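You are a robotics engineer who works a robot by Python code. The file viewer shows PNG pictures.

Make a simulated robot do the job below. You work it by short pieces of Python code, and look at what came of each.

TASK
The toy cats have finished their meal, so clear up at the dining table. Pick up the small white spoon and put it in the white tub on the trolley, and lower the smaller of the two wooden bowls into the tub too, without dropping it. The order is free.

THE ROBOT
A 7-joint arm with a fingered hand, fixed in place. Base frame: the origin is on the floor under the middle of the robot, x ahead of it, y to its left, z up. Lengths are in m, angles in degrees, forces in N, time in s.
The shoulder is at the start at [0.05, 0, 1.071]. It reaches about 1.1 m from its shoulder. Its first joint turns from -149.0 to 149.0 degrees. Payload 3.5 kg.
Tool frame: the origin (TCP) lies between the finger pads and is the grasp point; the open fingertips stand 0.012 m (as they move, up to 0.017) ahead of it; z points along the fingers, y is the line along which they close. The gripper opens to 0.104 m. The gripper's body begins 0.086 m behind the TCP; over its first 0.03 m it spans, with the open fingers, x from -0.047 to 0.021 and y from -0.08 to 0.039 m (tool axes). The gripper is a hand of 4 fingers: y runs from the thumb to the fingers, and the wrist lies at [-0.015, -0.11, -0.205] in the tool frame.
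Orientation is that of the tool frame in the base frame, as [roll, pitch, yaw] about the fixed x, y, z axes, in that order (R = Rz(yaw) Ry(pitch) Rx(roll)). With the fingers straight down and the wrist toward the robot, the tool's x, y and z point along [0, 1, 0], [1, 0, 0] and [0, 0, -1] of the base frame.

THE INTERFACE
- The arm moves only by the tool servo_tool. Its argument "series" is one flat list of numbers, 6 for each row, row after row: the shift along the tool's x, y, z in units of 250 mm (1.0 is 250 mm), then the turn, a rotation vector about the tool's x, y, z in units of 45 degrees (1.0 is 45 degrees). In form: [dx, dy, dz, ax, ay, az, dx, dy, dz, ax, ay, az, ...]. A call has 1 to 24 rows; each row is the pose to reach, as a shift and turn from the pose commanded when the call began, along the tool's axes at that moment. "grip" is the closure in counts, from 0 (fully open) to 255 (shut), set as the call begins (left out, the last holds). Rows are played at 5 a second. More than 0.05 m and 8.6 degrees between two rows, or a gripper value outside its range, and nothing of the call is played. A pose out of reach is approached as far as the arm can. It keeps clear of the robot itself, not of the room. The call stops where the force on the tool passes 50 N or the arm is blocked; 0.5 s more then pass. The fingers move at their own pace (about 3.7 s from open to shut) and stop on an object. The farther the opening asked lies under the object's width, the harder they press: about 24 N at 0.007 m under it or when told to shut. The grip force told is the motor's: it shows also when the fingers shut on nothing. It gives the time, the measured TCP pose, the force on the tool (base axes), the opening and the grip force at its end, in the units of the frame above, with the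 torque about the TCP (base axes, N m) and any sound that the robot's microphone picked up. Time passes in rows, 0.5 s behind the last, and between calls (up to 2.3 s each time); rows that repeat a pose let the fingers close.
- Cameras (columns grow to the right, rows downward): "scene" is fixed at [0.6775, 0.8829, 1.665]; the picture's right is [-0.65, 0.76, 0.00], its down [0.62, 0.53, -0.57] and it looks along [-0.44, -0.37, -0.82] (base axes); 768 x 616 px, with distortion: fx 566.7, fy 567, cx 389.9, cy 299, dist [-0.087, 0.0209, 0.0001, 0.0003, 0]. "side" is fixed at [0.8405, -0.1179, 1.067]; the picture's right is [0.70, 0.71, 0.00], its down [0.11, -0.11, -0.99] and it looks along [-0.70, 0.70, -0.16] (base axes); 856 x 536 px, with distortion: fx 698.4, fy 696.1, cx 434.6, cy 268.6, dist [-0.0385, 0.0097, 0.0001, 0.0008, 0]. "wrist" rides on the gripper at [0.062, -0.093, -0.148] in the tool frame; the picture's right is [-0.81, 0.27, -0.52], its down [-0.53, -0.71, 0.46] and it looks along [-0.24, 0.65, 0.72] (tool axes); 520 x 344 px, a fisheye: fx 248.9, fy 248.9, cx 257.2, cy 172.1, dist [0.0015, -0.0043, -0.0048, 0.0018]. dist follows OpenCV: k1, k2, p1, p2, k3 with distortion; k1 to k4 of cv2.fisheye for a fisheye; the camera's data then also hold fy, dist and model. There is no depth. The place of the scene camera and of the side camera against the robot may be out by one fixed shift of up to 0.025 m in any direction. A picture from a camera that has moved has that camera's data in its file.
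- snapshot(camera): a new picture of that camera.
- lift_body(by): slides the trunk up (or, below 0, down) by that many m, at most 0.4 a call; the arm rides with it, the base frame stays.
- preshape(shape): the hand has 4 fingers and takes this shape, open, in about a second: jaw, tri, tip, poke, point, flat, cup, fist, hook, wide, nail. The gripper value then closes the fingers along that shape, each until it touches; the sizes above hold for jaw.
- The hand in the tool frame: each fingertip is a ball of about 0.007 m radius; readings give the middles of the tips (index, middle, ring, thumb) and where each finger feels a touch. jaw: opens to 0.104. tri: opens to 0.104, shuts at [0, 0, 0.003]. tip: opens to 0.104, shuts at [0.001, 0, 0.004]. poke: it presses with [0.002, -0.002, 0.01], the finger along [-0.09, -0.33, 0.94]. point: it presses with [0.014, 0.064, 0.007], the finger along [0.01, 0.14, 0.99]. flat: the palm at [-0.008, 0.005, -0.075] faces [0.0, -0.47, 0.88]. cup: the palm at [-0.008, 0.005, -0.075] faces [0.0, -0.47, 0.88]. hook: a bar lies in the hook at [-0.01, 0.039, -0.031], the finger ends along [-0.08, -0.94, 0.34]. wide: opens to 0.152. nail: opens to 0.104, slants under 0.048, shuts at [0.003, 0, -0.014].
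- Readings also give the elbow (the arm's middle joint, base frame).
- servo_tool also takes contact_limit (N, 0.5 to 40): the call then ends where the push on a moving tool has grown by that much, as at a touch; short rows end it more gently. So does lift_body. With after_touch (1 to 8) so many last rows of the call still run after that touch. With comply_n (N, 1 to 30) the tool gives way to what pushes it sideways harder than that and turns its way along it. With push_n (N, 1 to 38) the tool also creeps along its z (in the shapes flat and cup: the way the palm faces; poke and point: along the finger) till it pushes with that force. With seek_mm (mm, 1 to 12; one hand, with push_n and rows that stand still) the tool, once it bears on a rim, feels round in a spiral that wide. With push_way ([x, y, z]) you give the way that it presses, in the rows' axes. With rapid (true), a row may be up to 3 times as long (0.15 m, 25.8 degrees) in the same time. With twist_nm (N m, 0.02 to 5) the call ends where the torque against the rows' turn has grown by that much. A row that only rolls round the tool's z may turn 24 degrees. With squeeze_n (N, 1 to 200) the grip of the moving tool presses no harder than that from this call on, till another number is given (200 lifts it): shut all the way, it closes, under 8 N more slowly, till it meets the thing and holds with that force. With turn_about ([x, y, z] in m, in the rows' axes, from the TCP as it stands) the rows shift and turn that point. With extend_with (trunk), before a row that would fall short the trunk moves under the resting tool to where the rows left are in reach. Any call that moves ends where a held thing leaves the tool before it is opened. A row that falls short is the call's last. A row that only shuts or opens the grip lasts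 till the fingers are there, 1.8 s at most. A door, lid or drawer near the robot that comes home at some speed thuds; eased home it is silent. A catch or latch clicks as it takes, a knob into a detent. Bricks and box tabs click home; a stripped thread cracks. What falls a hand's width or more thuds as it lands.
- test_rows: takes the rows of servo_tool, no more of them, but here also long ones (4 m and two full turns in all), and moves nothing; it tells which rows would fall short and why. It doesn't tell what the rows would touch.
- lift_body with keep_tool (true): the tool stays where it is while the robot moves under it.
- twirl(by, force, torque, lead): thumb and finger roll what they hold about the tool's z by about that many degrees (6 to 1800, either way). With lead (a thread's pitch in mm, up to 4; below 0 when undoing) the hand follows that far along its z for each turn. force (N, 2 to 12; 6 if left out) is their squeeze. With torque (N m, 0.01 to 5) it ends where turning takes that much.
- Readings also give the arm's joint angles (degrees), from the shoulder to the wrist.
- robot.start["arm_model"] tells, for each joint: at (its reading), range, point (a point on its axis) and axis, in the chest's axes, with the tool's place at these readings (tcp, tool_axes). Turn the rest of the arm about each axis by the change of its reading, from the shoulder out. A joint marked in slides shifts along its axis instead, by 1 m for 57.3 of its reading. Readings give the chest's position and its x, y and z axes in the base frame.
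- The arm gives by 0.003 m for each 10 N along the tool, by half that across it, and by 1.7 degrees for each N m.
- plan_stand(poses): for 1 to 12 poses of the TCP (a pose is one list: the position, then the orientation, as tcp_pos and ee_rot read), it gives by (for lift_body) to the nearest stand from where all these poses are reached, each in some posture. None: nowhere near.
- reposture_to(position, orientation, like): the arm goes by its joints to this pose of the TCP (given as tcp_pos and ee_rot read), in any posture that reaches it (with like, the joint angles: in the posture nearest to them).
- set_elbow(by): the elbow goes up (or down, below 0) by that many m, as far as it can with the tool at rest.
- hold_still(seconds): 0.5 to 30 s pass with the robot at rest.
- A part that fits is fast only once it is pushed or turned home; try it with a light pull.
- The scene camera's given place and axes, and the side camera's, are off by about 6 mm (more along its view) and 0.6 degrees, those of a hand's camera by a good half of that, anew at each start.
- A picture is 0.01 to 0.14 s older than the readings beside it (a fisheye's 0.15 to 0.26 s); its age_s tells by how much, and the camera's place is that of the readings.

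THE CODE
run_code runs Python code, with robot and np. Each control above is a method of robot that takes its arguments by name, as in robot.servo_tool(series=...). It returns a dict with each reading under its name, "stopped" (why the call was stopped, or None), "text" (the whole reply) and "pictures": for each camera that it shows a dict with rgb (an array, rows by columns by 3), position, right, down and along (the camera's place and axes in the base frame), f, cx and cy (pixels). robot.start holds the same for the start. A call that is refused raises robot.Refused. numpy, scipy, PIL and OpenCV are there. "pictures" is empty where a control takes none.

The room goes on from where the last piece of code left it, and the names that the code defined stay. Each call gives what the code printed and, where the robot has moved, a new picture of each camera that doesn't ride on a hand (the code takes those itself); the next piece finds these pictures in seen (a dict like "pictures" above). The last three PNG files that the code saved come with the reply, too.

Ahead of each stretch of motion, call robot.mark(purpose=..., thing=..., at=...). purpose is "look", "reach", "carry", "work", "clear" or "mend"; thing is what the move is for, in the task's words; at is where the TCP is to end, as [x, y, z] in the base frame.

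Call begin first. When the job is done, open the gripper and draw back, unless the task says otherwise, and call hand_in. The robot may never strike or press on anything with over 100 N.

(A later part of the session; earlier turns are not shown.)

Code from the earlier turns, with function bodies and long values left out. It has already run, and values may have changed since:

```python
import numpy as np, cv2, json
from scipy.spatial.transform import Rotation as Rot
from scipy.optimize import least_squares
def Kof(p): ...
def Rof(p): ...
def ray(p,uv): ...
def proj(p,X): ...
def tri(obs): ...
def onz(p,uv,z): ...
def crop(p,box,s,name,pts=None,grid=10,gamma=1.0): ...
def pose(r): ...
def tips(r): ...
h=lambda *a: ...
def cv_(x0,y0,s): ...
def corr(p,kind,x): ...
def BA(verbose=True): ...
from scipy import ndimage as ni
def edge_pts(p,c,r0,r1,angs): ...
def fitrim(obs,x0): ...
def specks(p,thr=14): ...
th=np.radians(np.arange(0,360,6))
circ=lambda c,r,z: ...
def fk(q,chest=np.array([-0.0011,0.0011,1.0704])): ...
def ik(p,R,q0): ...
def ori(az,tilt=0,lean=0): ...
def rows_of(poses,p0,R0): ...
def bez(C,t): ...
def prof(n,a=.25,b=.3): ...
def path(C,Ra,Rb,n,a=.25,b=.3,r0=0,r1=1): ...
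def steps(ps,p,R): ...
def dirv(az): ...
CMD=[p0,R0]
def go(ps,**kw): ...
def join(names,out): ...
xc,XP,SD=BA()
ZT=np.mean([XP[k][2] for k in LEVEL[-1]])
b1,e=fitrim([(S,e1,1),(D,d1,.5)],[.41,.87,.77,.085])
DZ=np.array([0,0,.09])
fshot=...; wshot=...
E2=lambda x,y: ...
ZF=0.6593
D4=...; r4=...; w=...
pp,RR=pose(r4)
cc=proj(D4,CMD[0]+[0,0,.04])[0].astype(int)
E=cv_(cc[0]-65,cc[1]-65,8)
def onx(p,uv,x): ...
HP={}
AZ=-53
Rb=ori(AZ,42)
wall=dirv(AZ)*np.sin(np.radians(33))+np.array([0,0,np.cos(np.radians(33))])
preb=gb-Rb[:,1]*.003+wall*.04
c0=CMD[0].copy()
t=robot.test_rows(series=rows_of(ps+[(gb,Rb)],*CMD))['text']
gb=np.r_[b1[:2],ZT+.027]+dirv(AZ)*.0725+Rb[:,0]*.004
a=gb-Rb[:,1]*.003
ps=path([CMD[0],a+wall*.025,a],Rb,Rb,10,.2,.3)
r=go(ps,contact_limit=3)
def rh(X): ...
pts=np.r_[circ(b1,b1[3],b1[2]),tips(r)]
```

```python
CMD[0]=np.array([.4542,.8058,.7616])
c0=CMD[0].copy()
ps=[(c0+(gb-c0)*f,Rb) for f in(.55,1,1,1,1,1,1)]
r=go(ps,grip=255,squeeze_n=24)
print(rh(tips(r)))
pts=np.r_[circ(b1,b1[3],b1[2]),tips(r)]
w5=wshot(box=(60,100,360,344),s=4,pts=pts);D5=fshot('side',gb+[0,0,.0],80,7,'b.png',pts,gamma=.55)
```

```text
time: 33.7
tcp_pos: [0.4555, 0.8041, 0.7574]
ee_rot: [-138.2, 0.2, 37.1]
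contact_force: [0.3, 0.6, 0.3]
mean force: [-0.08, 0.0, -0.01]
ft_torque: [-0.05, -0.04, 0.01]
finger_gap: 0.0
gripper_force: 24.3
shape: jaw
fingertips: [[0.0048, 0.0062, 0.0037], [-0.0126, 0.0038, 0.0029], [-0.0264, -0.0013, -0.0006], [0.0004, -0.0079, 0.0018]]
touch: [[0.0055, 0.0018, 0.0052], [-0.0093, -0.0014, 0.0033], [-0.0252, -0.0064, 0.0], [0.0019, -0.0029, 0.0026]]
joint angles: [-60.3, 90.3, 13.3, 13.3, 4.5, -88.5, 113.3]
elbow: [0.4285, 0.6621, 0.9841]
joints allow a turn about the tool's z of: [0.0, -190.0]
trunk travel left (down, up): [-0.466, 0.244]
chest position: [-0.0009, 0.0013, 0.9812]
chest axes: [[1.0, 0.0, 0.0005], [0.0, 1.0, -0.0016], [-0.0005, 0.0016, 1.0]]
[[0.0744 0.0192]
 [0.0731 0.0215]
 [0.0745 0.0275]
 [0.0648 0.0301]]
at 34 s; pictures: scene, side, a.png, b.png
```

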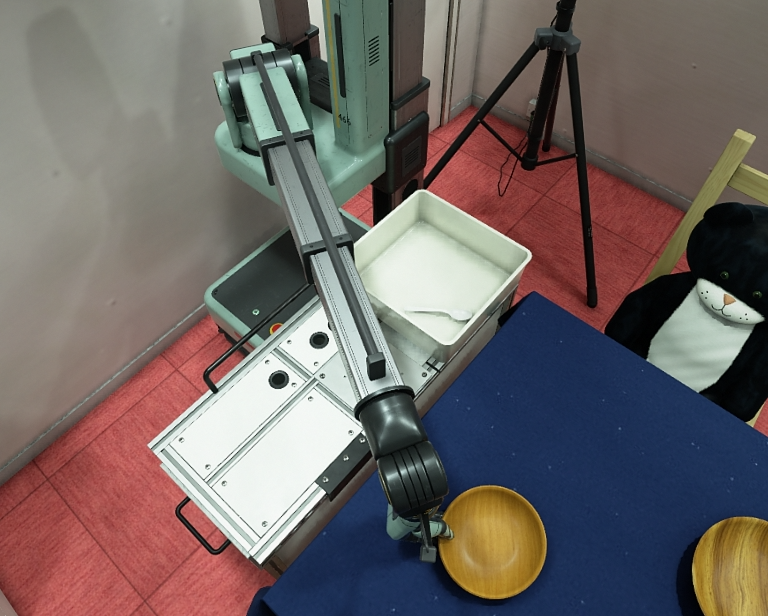

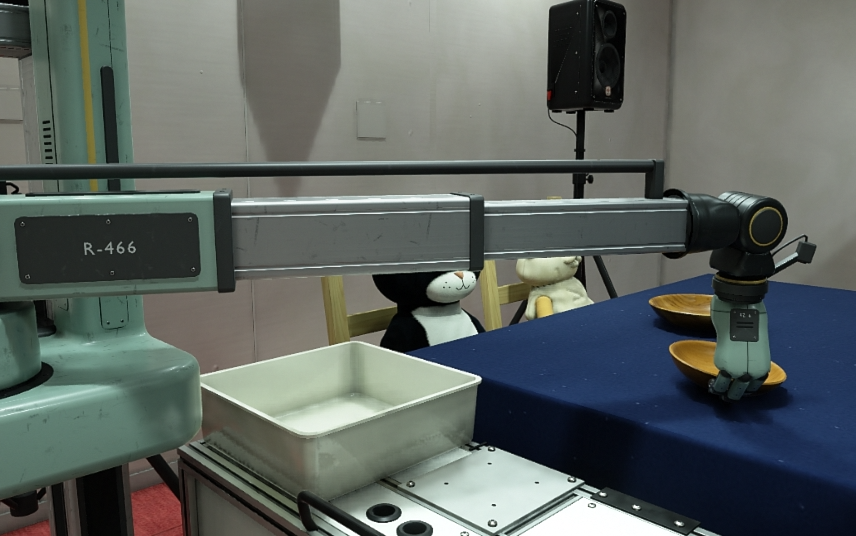

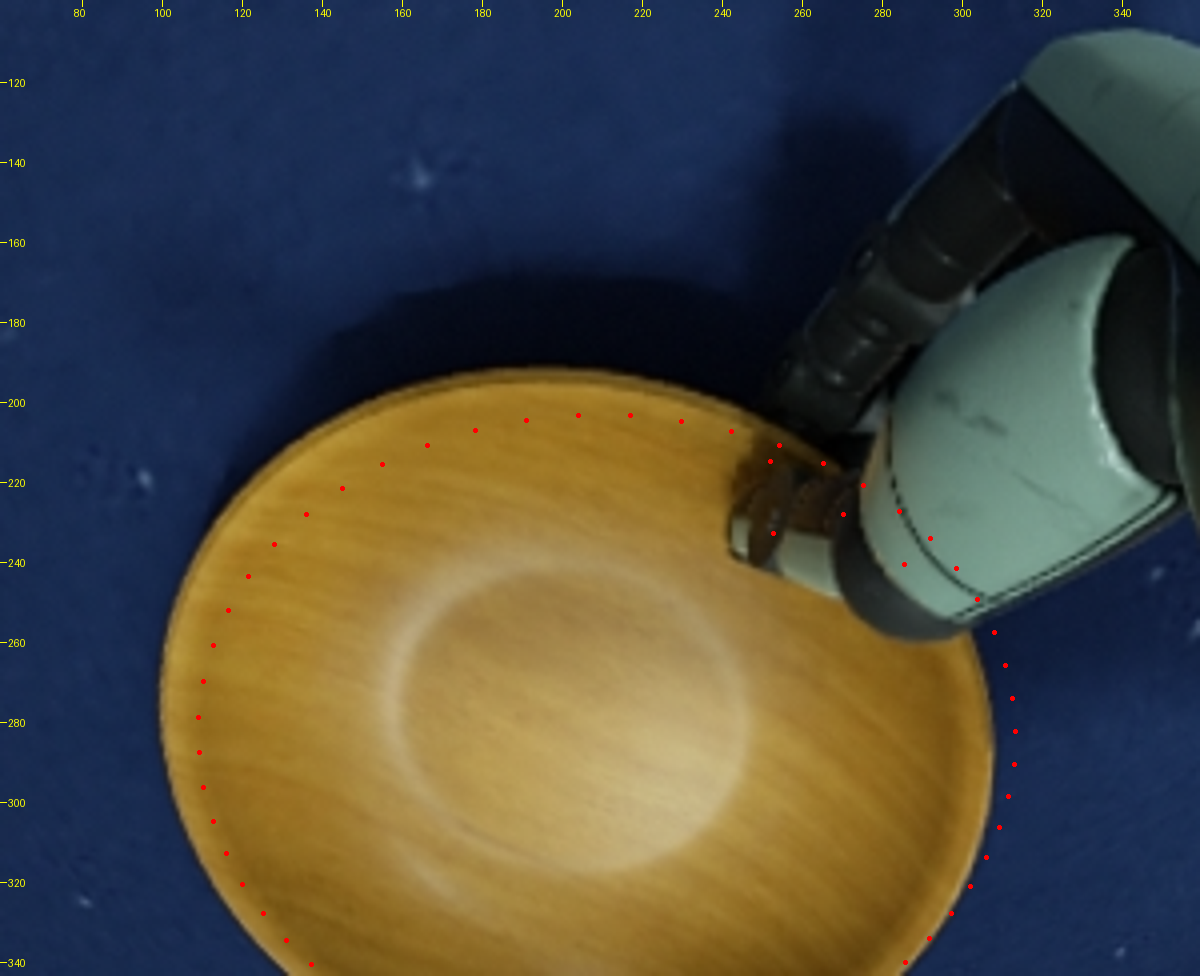

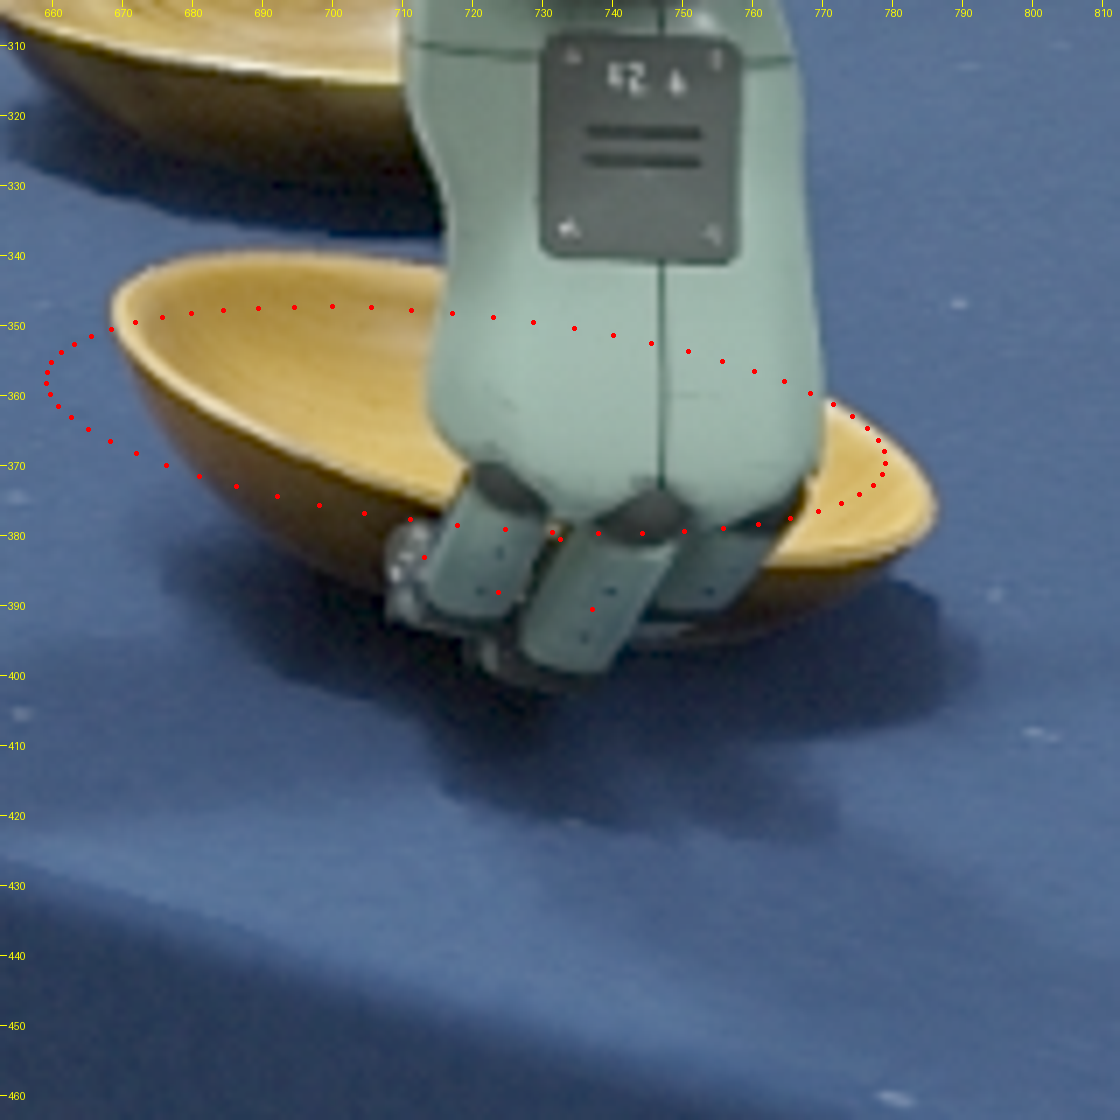

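```python
def rimpts(v,angs):
    Rm=Rot.from_rotvec([v[3],v[4],0]).as_matrix()
    return v[:3]+np.c_[np.cos(angs),np.sin(angs),0*angs]@Rm.T*.0812
def woodmask(p):
    im=p['rgb'].astype(float);return (im[:,:,0]-im[:,:,2])/(im.sum(2)+30)
def outline(p,v,thr=.08,span=14,minr=45):
    angs=np.radians(np.arange(0,360,6));q=proj(p,rimpts(v,angs));m=woodmask(p);out=[]
    red=p['rgb'][:,:,0].astype(float)
    for i in range(len(q)):
        t=q[(i+1)%len(q)]-q[i-1];nn=np.array([t[1],-t[0]]);nn/=np.linalg.norm(nn)
        if nn@(q[i]-q.mean(0))<0: nn=-nn
        s=np.arange(-span,span,.2);U=q[i]+s[:,None]*nn
        if U.min()<1 or U[:,0].max()>m.shape[1]-2 or U[:,1].max()>m.shape[0]-2: continue
        gg=(ni.map_coordinates(m,[U[:,1],U[:,0]],order=1)>thr)&(ni.map_coordinates(red,[U[:,1],U[:,0]],order=1)>minr)
        if gg[0] and not gg[-1]: out.append(U[np.where(gg)[0][-1]])
    return np.array(out)
def fitpose(obs,v0):
    def res(v):
        nn=Rot.from_rotvec([v[3],v[4],0]).apply([0,0,1]);o_=[]
        for p,pts,wt in obs:
            for q in pts:
                o,d=ray(p,q);X=o+d*((v[:3]-o)@nn)/(d@nn);o_.append((np.linalg.norm(X-v[:3])-.0812)*wt*1000)
        return np.array(o_)
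    s=least_squares(res,v0,loss='cauchy',f_scale=.7,x_scale=[.01,.01,.01,.1,.1])
    return s.x,np.median(np.abs(s.fun))
def nrm(v): return Rot.from_rotvec([v[3],v[4],0]).apply([0,0,1])
S6=corr(robot.snapshot(camera='scene')['pictures']['scene'],'scene',xc)
cc=proj(D5,gb)[0].astype(int);E=cv_(cc[0]-80,cc[1]-80,7)
dd=[E(*q) for q in[(111,312),(140,272),(220,253),(320,252),(430,265),(150,374),(250,441),(350,482),(430,506),(830,404),(900,456),(936,508),(900,549),(800,567)]]
v=np.r_[.415,.866,.772,0,0]
for it in range(3):
    v,e=fitpose([(S6,outline(S6,v,span=8),1),(w5,outline(w5,v),1),(D5,dd,.6)],v)
print(v,e,nrm(v),np.degrees(np.arccos(nrm(v)[2])))
pp,RR=pose(r);print('in tool',RR.T@(v[:3]-pp),RR.T@nrm(v))
print('normal along out / tangent',nrm(v)@dirv(AZ),nrm(v)@Rb[:,0])
v6=v.copy();w6=w5
crop(w5,(60,100,360,344),4,'a.png',proj(w5,rimpts(v,th)))
```

```text
[ 0.4185  0.8651  0.7712 -0.0204  0.168 ] 0.27627500837245494 [0.1672 0.0203 0.9857] 9.693968144863462
in tool [ 0.0073 -0.0621  0.037 ] [ 0.1421 -0.5942 -0.7916]
normal along out / tangent 0.08440742664958854 0.1457020909260516
at 34 s; pictures: a.png
```

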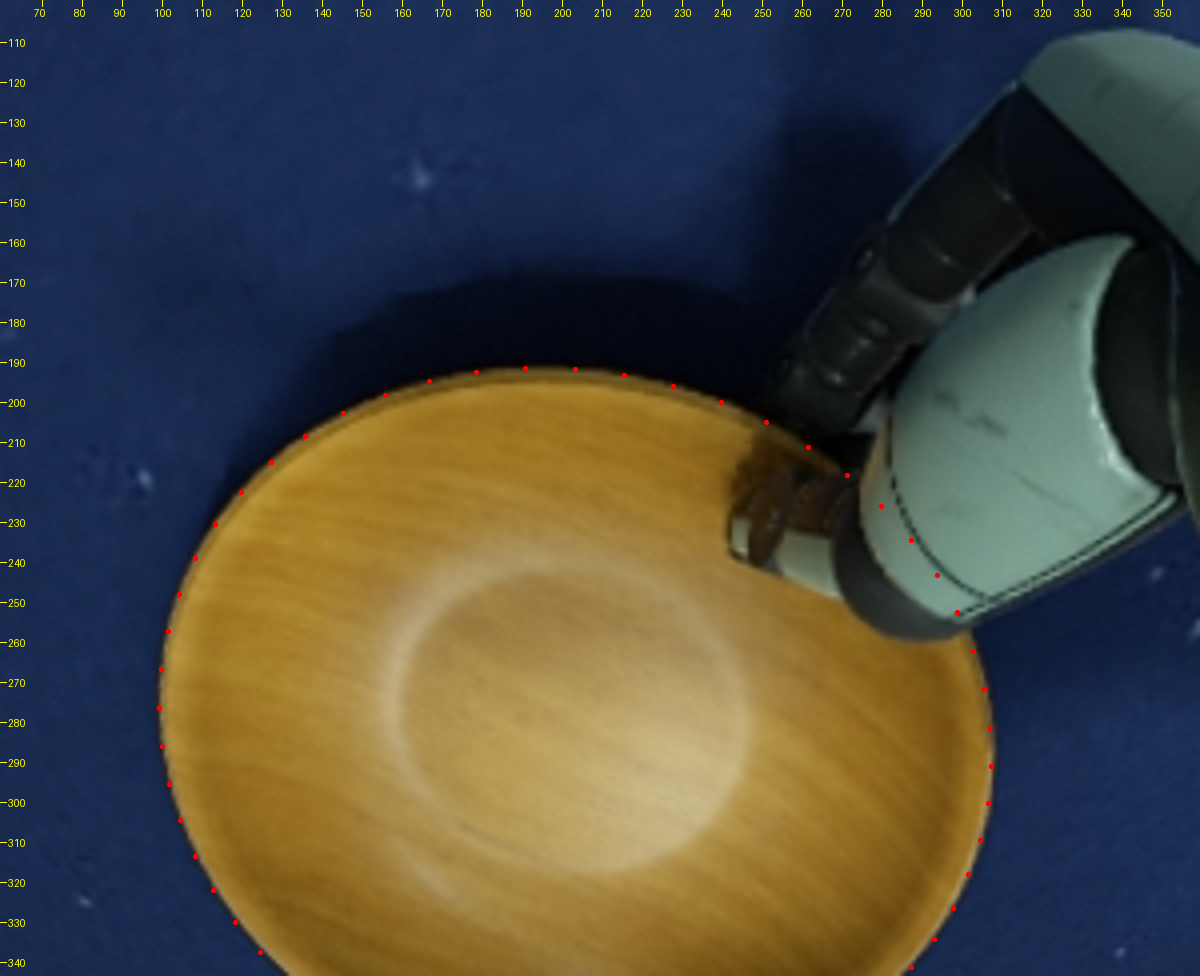

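```python
def align(a,b):
    c=np.cross(a,b);return Rot.from_rotvec(c/np.linalg.norm(c)*np.arctan2(np.linalg.norm(c),a@b)).as_matrix()
n0=nrm(v6);n1=n0-(n0@Rb[:,0])*Rb[:,0];n1/=np.linalg.norm(n1)
Rl=align(n0,n1)@Rb
c0=CMD[0].copy()
ps=path([c0,c0+[0,0,.02],c0+[-.003,-.003,.03]],Rb,Rl,7,.45,.3)
t=robot.test_rows(series=rows_of(ps,*CMD))['text'];print(t)
def bowlpose(r,vt,nt,use=('wrist','scene')):
    pp,RR=pose(r);c=pp+RR@vt;nn=RR@nt;rv=Rot.from_matrix(align(np.array([0,0,1.]),nn)).as_rotvec();v=np.r_[c,rv[:2]]
    cams={k:corr(robot.snapshot(camera=k)['pictures'][k],k,xc) for k in('wrist','scene','side')}
    for it in range(3): v,e=fitpose([(cams[k],outline(cams[k],v,span=16 if k=='wrist' else 8),1) for k in use],v)
    print('bowl',v[:3],'normal',nrm(v),'tilt',np.degrees(np.arccos(nrm(v)[2])),'err',e,'in tool',RR.T@(v[:3]-pp),RR.T@nrm(v))
    return v,RR.T@(v[:3]-pp),RR.T@nrm(v),cams
vt,nt=RR.T@(v6[:3]-pp),RR.T@nrm(v6)
if t.startswith('every row'):
    robot.mark(purpose='carry',thing='smaller wooden bowl',at=[0.06,0.43,0.686])
    r=go(ps)
    v,vt,nt,cams=bowlpose(r,vt,nt)
    crop(cams['wrist'],(60,100,360,344),4,'a.png',proj(cams['wrist'],rimpts(v,th)));fshot('side',v[:3],80,7,'b.png',rimpts(v,th),gamma=.55)
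```

```text
every row is in reach
fingertips at the last pose, as now bent (base frame): [[0.458, 0.802, 0.782], [0.443, 0.793, 0.781], [0.43, 0.784, 0.785], [0.448, 0.806, 0.792]]
time: 35.5
tcp_pos: [0.4522, 0.7995, 0.7876]
ee_rot: [-138.1, -8.1, 36.1]
contact_force: [-0.6, 0.7, -1.3]
ft_torque: [-0.06, -0.06, 0.01]
finger_gap: 0.0
gripper_force: 23.8
shape: jaw
fingertips: [[0.0055, 0.0056, 0.0045], [-0.0106, 0.0048, 0.0032], [-0.0264, -0.0013, -0.0006], [0.0004, -0.0079, 0.0018]]
touch: [[0.006, 0.0023, 0.0047], [-0.009, -0.0001, 0.003], [-0.025, -0.0054, -0.0001], [0.0016, -0.0037, 0.0018]]
joint angles: [-61.3, 92.1, 12.3, 12.3, 1.1, -82.6, 114.8]
elbow: [0.3971, 0.6373, 1.0077]
joints allow a turn about the tool's z of: [20.0, -200.0]
trunk travel left (down, up): [-0.466, 0.244]
chest position: [-0.0009, 0.0013, 0.9812]
chest axes: [[1.0, 0.0, 0.0005], [0.0, 1.0, -0.0016], [-0.0005, 0.0016, 1.0]]
bowl [0.4151 0.8609 0.804 ] normal [-0.0003 -0.0859  0.9963] tilt 4.926453755479476 err 0.15336365666873686 in tool [ 0.0085 -0.0635  0.0363] [ 0.0901 -0.612  -0.7857]
at 36 s; pictures: scene, side, a.png, b.png
```

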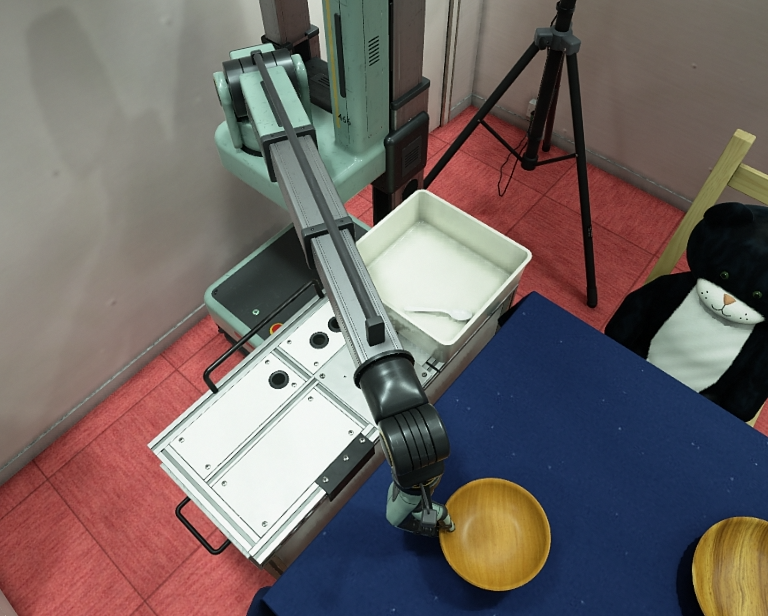

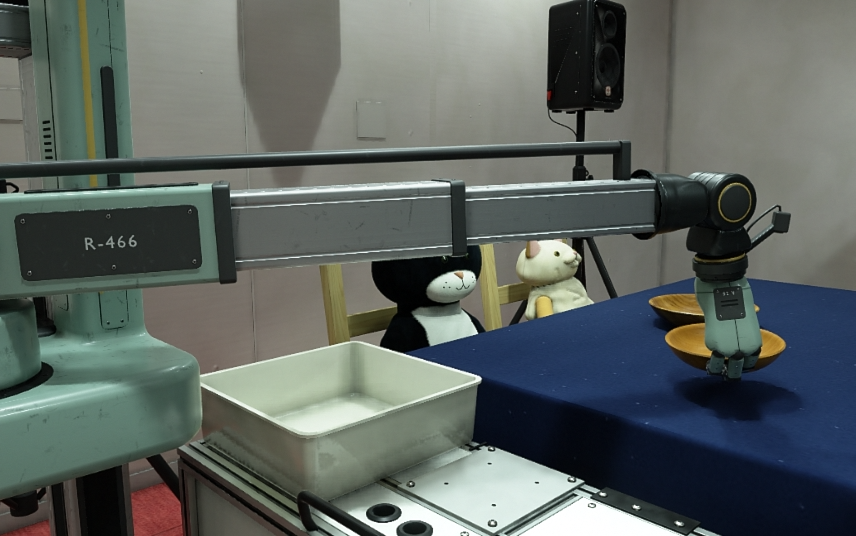

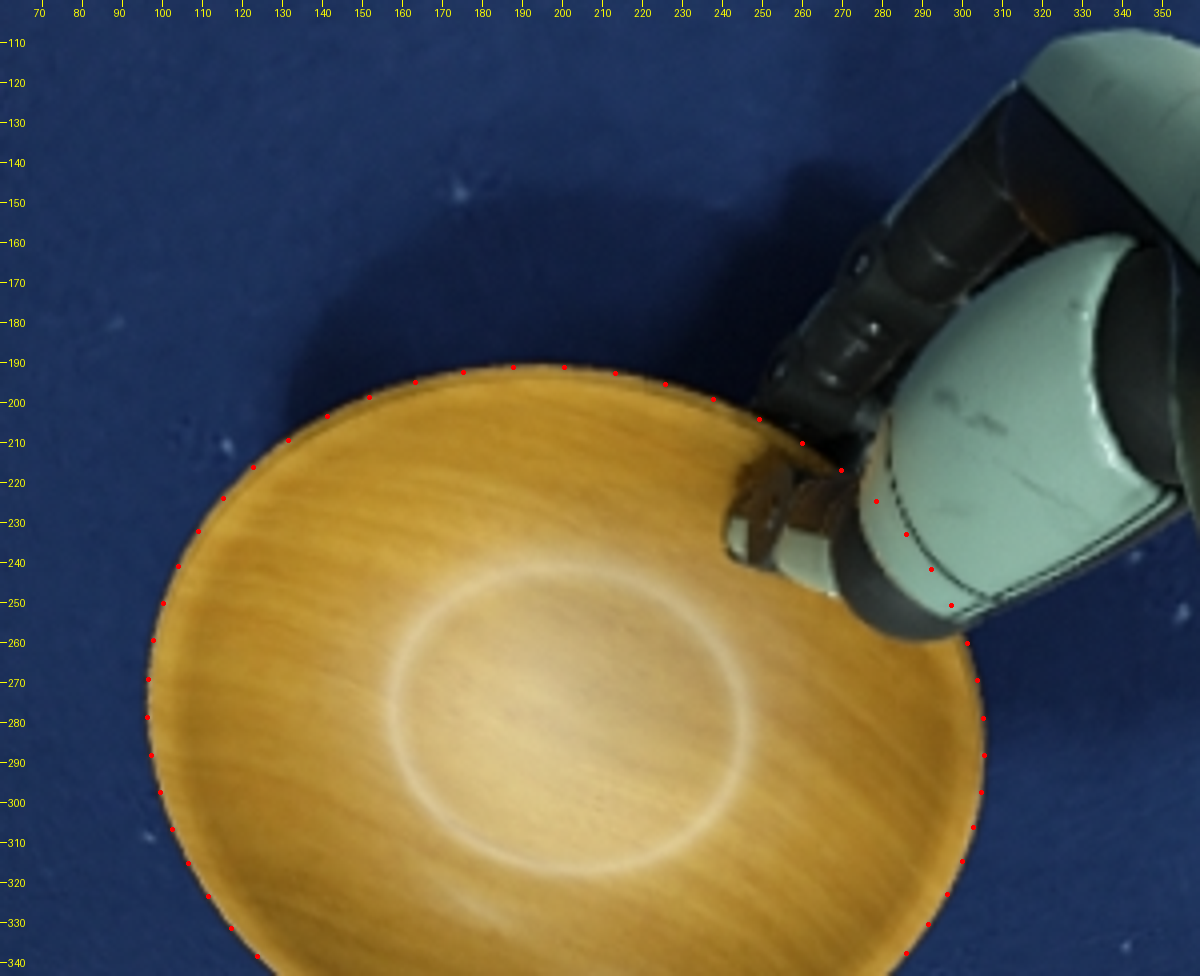

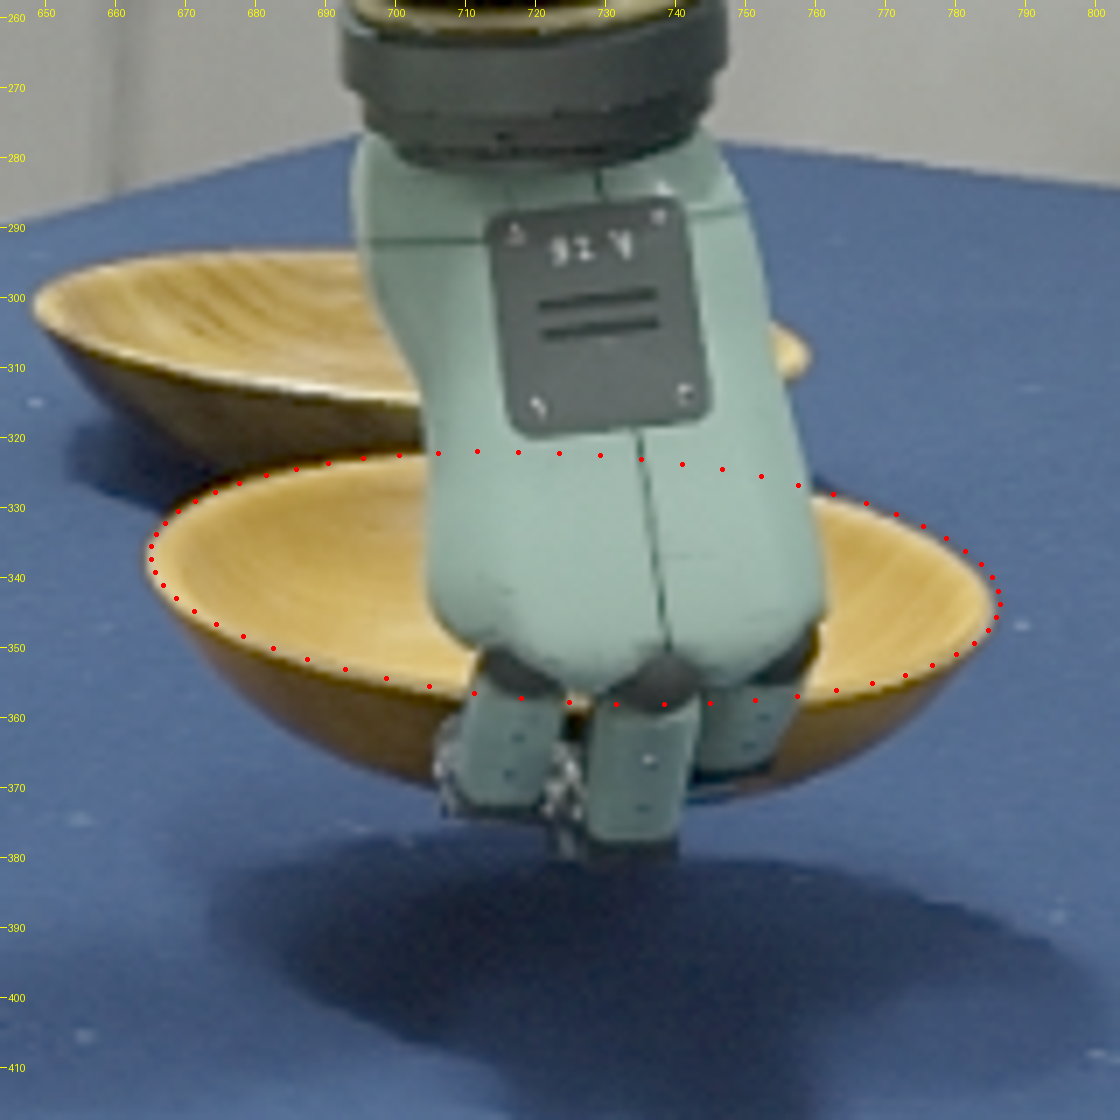

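```python
nt_=nt*.7+np.array([.1421,-.5942,-.7916])*.3;nt_/=np.linalg.norm(nt_)
Rq=ori(5,39);Rq=align(Rq@nt_,np.array([0.01,0,1.])/np.hypot(.01,1))@Rq
bc=np.array([-.009,.44,ZF+.037])
pl=bc-Rq@vt;print(pl,Rot.from_matrix(Rq).as_euler('xyz',degrees=True))
CMD[0]=np.array([.4522,.7998,.7878])
c0=CMD[0].copy();e_=pl+[0,0,.02]
ps=path([c0,c0+[-.04,-.04,.05],pl+[.03,.03,.17],pl+[-.003,-.002,.15],e_],CMD[1],Rq,24,.25,.42,0.02,.78)
hand=np.array(list(HP.values())+[[-.047,.034,-.085],[.022,.034,-.085],[-.04,.04,-.035]])
def clear(p_,R_):
    c=p_+R_@vt;nn=R_@nt;Rm=align(np.array([0,0,1.]),nn)
    X=np.concatenate([c+np.c_[rr*np.cos(th),rr*np.sin(th),hh-.037+0*th]@Rm.T for rr,hh in((.043,0),(.059,.008),(.072,.02),(.082,.037))]+[p_+hand@R_.T])
    dx=np.maximum(np.abs(X[:,0]-.032)-.147,np.abs(X[:,1]-.453)-.148)
    return np.hypot(np.maximum(np.abs(dx)-.004,0),np.maximum(X[:,2]-.749,0)).min()
print(steps(ps,*CMD))
cl=[clear(*q) for q in ps]
for q,c_ in zip(ps,cl): print(q[0],round(c_,3),ik(q[0]+DZ,q[1],np.array([-80,85,5,5,0,-80,100])).round(1))
t=robot.test_rows(series=rows_of(ps[1:]+[(pl-[0,0,.006],Rq)],*CMD))['text'];print(t)
if t.startswith('every row') and min(cl)>.015:
    robot.mark(purpose='carry',thing='smaller wooden bowl',at=[float(x) for x in pl])
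    r=go(ps)
    crop(corr(robot.snapshot(camera='wrist')['pictures']['wrist'],'w',xc),(0,0,520,344),3,'a.png',grid=20);fshot('scene',CMD[0]+[-.03,0,0],105,5,'b.png',gamma=1.3)
```

```text
[0.0637 0.439  0.6848] [-141.817    -6.1186   94.9819]
(np.float64(0.03374203448479937), np.float64(4.2258125138021585))
[0.4497 0.7974 0.7905] 0.195 [-61.4  92.2  12.2  12.2   1.  -82.5 114.7]
[0.4415 0.7895 0.7966] 0.188 [-61.6  92.6  11.9  11.9   1.  -83.  114.3]
[0.4275 0.7762 0.8035] 0.175 [-61.9  93.2  11.4  11.4   1.2 -83.7 112. ]
[0.4086 0.7585 0.8102] 0.157 [-62.3  93.8  10.8  10.8   1.5 -84.5 109.1]
[0.3862 0.7376 0.8162] 0.139 [-62.8  94.4  10.1  10.1   1.7 -85.3 105.7]
[0.3619 0.7152 0.8212] 0.118 [-63.5  95.    9.3   9.3   2.  -86.2 102.2]
[0.3373 0.6924 0.8253] 0.099 [-64.2  95.5   8.5   8.5   2.2 -87.   98.7]
[0.3126 0.6696 0.8285] 0.081 [-65.1  96.1   7.8   7.8   2.4 -87.9  95.4]
[0.2879 0.6468 0.8309] 0.069 [-66.   96.6   7.    7.    2.6 -88.7  92.1]
[0.2631 0.624  0.8326] 0.059 [-67.   97.1   6.2   6.2   2.8 -89.5  88.9]
[0.2383 0.6011 0.8334] 0.059 [-68.2  97.5   5.5   5.5   2.9 -90.3  85.9]
[0.2135 0.5782 0.8334] 0.059 [-69.5  97.9   4.8   4.8   2.9 -91.   83. ]
[0.1887 0.5554 0.8322] 0.059 [-71.   98.1   4.    4.    3.  -91.6  80.3]
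[0.164  0.5326 0.8296] 0.055 [-72.6  98.3   3.3   3.3   3.  -92.1  77.7]
[0.1396 0.51   0.8249] 0.05 [-74.4  98.2   2.6   2.6   3.  -92.3  75.4]
[0.1162 0.4884 0.8173] 0.051 [-76.4  97.7   2.    2.    3.  -92.1  73.2]
[0.0952 0.469  0.8054] 0.048 [-78.4  96.6   1.3   1.3   2.8 -91.1  73.5]
[0.0787 0.4536 0.788 ] 0.046 [-80.2  94.5   0.7   0.7   2.7 -88.9  75.2]
[0.069  0.4444 0.7664] 0.037 [-81.3  91.6   0.4   0.4   2.6 -86.   76.2]
[0.0649 0.4405 0.7454] 0.023 [-81.7  88.7   0.3   0.3   2.5 -83.1  76.5]
[0.0637 0.4392 0.728 ] 0.02 [-81.9  86.3   0.2   0.2   2.5 -80.6  76.5]
[0.0636 0.439  0.7152] 0.02 [-81.9  84.5   0.3   0.3   2.5 -78.8  76.5]
[0.0637 0.439  0.7074] 0.02 [-81.9  83.4   0.3   0.3   2.6 -77.7  76.4]
[0.0637 0.439  0.7048] 0.02 [-81.9  83.    0.3   0.3   2.6 -77.4  76.4]
every row is in reach
fingertips at the last pose, as now bent (base frame): [[0.065, 0.446, 0.674], [0.066, 0.43, 0.673], [0.065, 0.412, 0.678], [0.056, 0.439, 0.683]]
time: 40.8
tcp_pos: [0.0637, 0.4406, 0.7048]
ee_rot: [-142.0, -6.1, 95.0]
contact_force: [0.4, 0.2, -1.6]
ft_torque: [-0.03, -0.07, -0.01]
finger_gap: 0.0
gripper_force: 24.2
shape: jaw
fingertips: [[0.0055, 0.0056, 0.0045], [-0.0099, 0.0052, 0.0041], [-0.0264, -0.0013, -0.0006], [0.0004, -0.0079, 0.0018]]
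touch: [[0.0057, 0.0008, 0.0049], [-0.0086, 0.0004, 0.0042], [-0.0246, -0.0062, 0.0005], [0.0014, -0.003, 0.0015]]
joint angles: [-81.8, 83.3, 0.3, 0.3, 2.6, -77.6, 76.3]
elbow: [0.0947, 0.3055, 0.9455]
joints allow a turn about the tool's z of: [60.0, 0.0]
trunk travel left (down, up): [-0.466, 0.244]
chest position: [-0.0014, 0.0007, 0.9812]
chest axes: [[1.0, 0.0, 0.001], [0.0, 1.0, -0.0011], [-0.001, 0.0011, 1.0]]
at 41 s; pictures: scene, side, a.png, b.png
```

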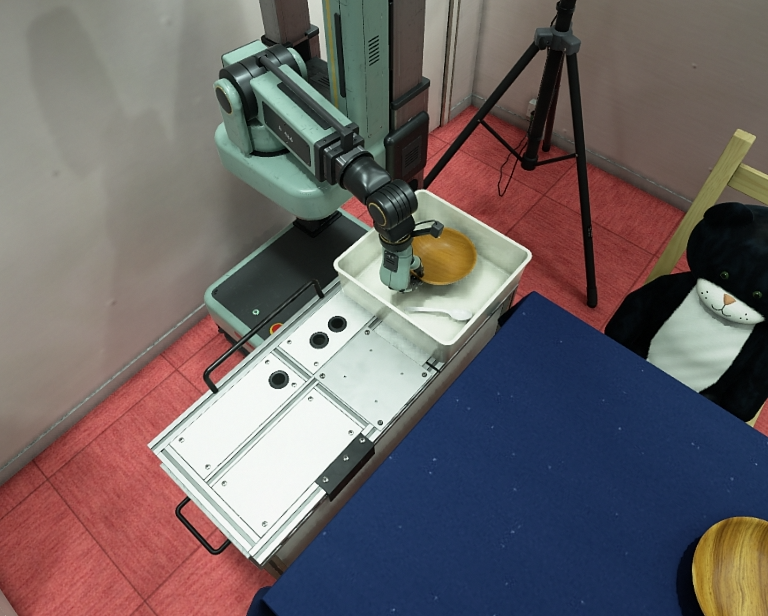

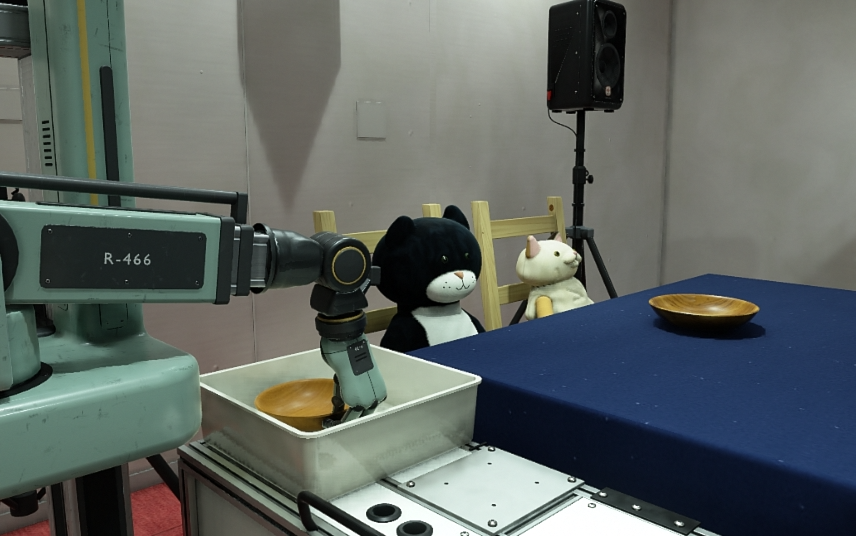

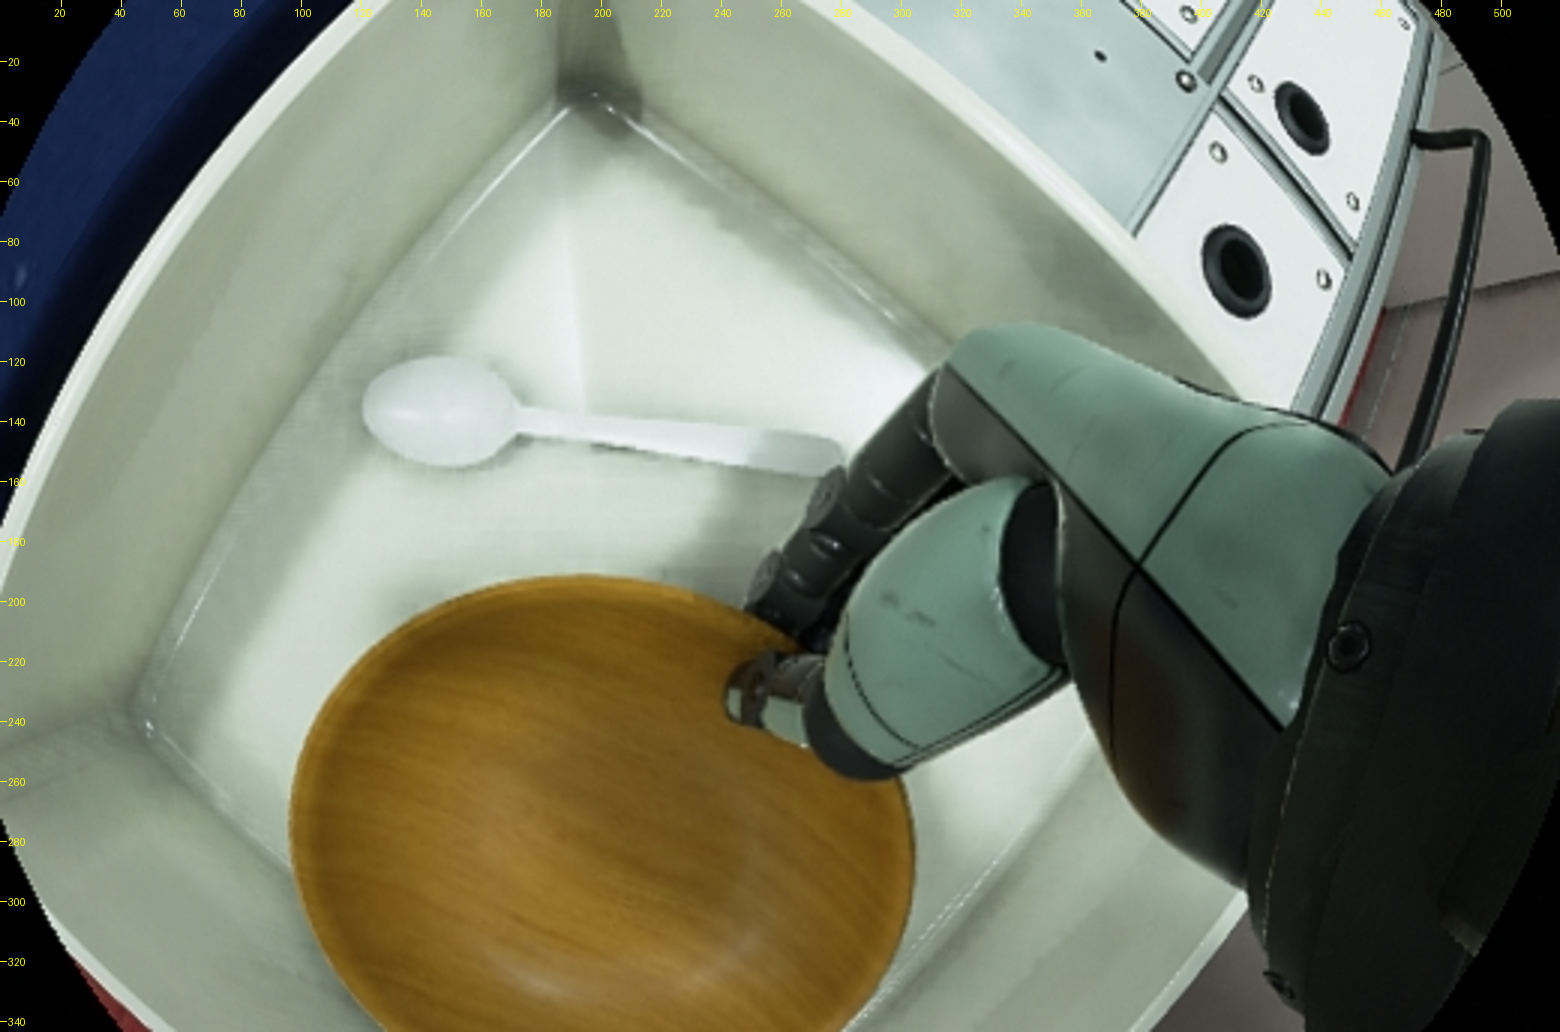

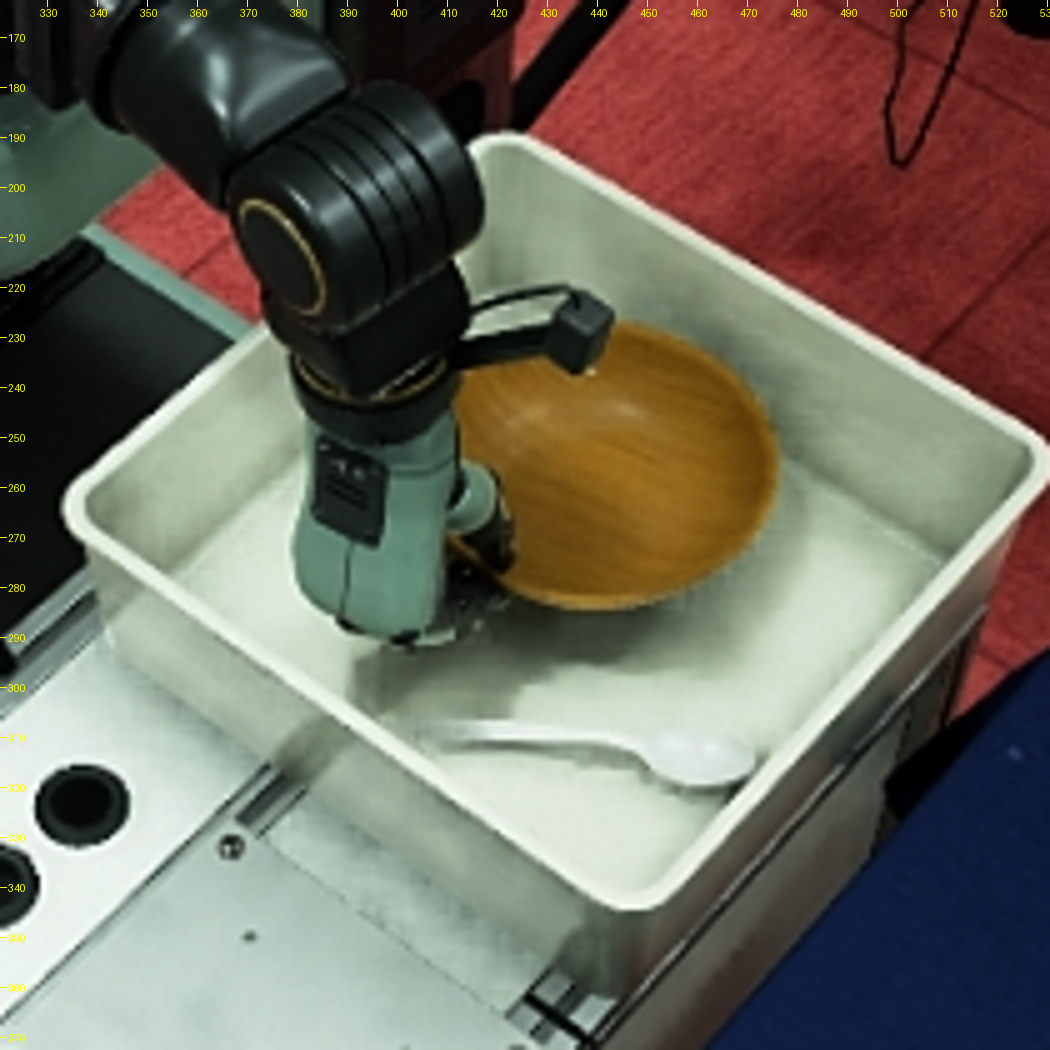

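```python
v,vt2,nt2,cams=bowlpose(r,vt,nt)
c0=CMD[0].copy()
zs=[.003,.007,.011,.014,.016]+[.016+.0011*i for i in range(1,10)]
robot.mark(purpose='carry',thing='smaller wooden bowl',at=[float(x) for x in pl])
r=go([(c0-[0,0,z],Rq) for z in zs],contact_limit=2.5)
v,vt2,nt2,cams=bowlpose(r,vt,nt);print('foot z',v[2]-.037,'floor',ZF)
crop(cams['wrist'],(60,100,360,344),4,'a.png',proj(cams['wrist'],rimpts(v,th)))
```

```text
bowl [-0.0079  0.4403  0.7166] normal [ 0.0344 -0.0064  0.9994] tilt 2.00524654572868 err 0.40694082586516245 in tool [ 0.0072 -0.0631  0.0352] [ 0.0969 -0.5858 -0.8046]
time: 44.4
tcp_pos: [0.0631, 0.4391, 0.6811]
ee_rot: [-141.8, -6.0, 95.0]
contact_force: [0.3, -0.5, 1.0]
ft_torque: [-0.01, -0.03, 0.01]
finger_gap: 0.0
gripper_force: 23.9
shape: jaw
fingertips: [[0.008, 0.0061, 0.0041], [-0.0115, 0.0042, 0.0047], [-0.0267, -0.0018, -0.0003], [0.0004, -0.0079, 0.0018]]
touch: [[0.0083, 0.0025, 0.0043], [-0.0093, 0.0009, 0.004], [-0.0248, -0.0054, -0.0003], [0.0014, -0.003, 0.0025]]
joint angles: [-81.9, 79.9, 0.4, 0.4, 2.7, -74.2, 76.2]
elbow: [0.0956, 0.3057, 0.9232]
joints allow a turn about the tool's z of: [70.0, 0.0]
trunk travel left (down, up): [-0.466, 0.244]
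chest position: [-0.001, 0.0001, 0.9812]
chest axes: [[1.0, 0.0, 0.001], [0.0, 1.0, -0.001], [-0.001, 0.001, 1.0]]
bowl [-0.0065  0.4389  0.6998] normal [ 0.16   -0.0168  0.987 ] tilt 9.260444049969859 err 0.42961747043885473 in tool [ 0.0078 -0.0656  0.0288] [ 0.0727 -0.4848 -0.8716]
foot z 0.6627689479008352 floor 0.6593
at 44 s; pictures: scene, side, a.png
```

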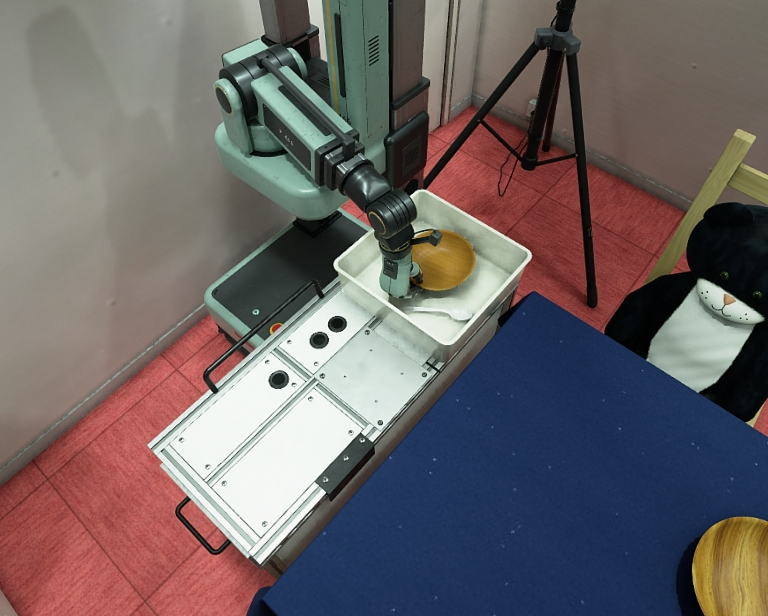

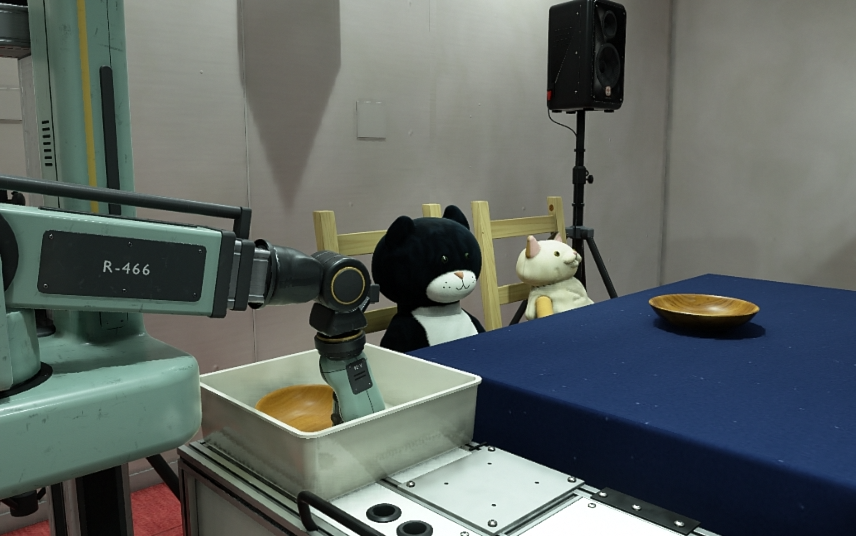

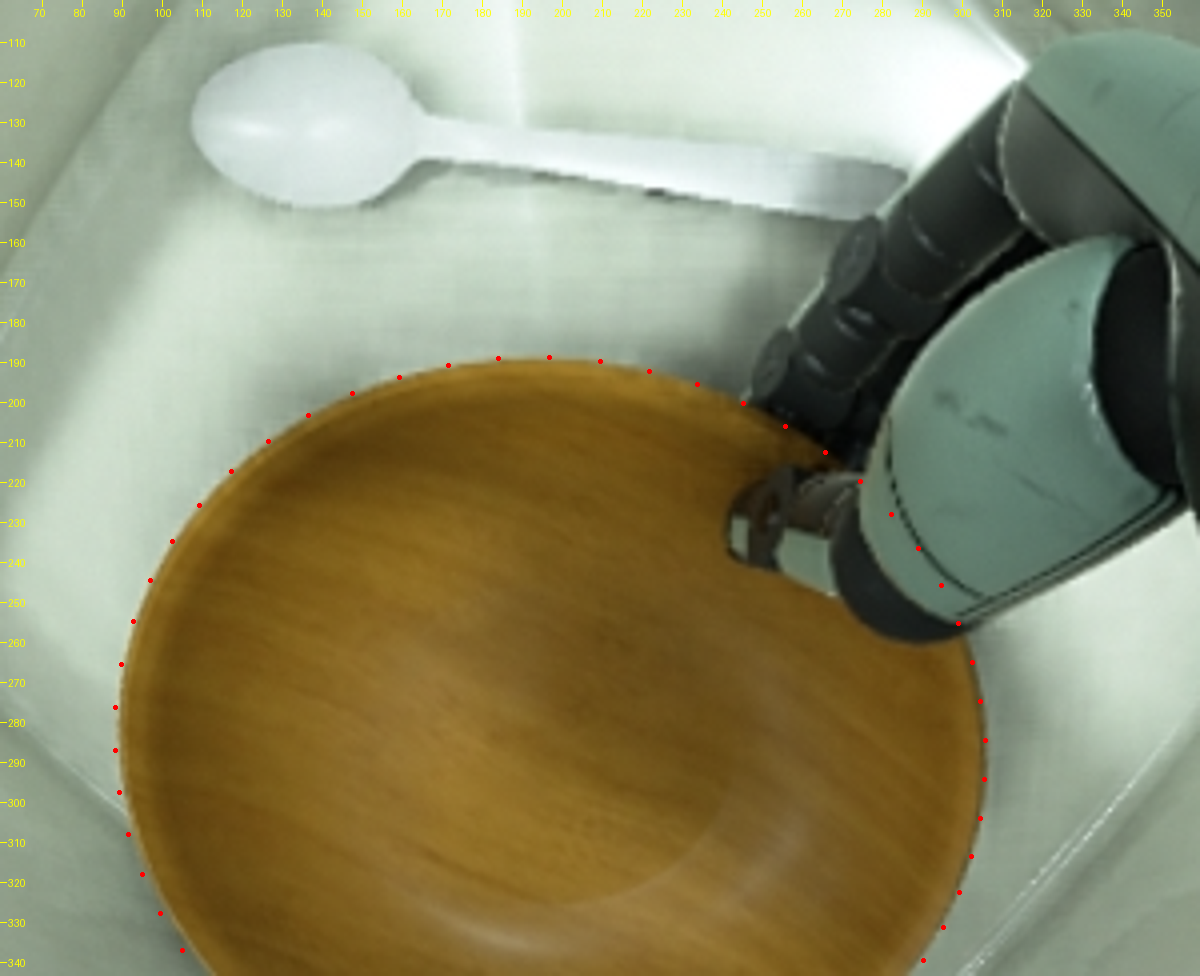

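```python
CMD[0]=np.array([.0634,.4394,.6803])
c0=CMD[0].copy();o=dirv(5)
ps=[(c0+[0,0,z],Rq) for z in(.0018,.004,.006,.0078)]
s0=ps[-1][0];up=s0+o*.012+[0,.002,.06]
ps+=[(s0+o*x+[0,y,z],Rq) for x,y,z in((.002,0,.003),(.006,0,.009),(.010,0,.017),(.012,.001,.028),(.012,.002,.042),(.012,.003,.055),(.012,.004,.063))]
t=robot.test_rows(series=rows_of(ps,*CMD))['text'];print(t);print('hand max x',max((q[0]+hand@q[1].T)[:,0].max() for q in ps))
if t.startswith('every row'):
    robot.mark(purpose='clear',thing='smaller wooden bowl',at=[float(x) for x in ps[-1][0]])
    r=go(ps,grip=202)
    pp,RR=pose(r)
    v,_,_,cams=bowlpose(r,RR.T@(bc-pp),RR.T@np.array([0.001,0,1.]))
    crop(cams['wrist'],(0,0,520,344),3,'a.png',proj(cams['wrist'],rimpts(v,th)),grid=20)
```

```text
every row is in reach
fingertips at the last pose, as now bent (base frame): [[0.077, 0.453, 0.745], [0.077, 0.434, 0.744], [0.077, 0.418, 0.748], [0.068, 0.444, 0.754]]
hand max x 0.16242521091999934
time: 47.2
tcp_pos: [0.075, 0.4448, 0.7503]
ee_rot: [-141.8, -6.1, 95.0]
contact_force: [0.2, -0.7, 0.1]
ft_torque: [0.0, 0.04, -0.04]
finger_gap: 0.0222
gripper_force: 0.0
shape: jaw
fingertips: [[0.0064, 0.0175, 0.0043], [-0.011, 0.0177, 0.004], [-0.0272, 0.0179, 0.0], [0.0005, -0.0193, 0.0023]]
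joint angles: [-80.4, 89.6, 0.4, 0.4, 2.7, -83.9, 75.2]
elbow: [0.1005, 0.3116, 0.9805]
joints allow a turn about the tool's z of: [50.0, 0.0]
trunk travel left (down, up): [-0.466, 0.244]
chest position: [-0.001, 0.0002, 0.9812]
chest axes: [[1.0, 0.0, 0.001], [0.0, 1.0, -0.001], [-0.001, 0.001, 1.0]]
bowl [-0.0108  0.442   0.6954] normal [0.0488 0.0051 0.9988] tilt 2.813202569073934 err 0.3709457279263556 in tool [-0.0012 -0.0333  0.0963] [ 0.1069 -0.5755 -0.8107]
at 47 s; pictures: scene, side, a.png
```

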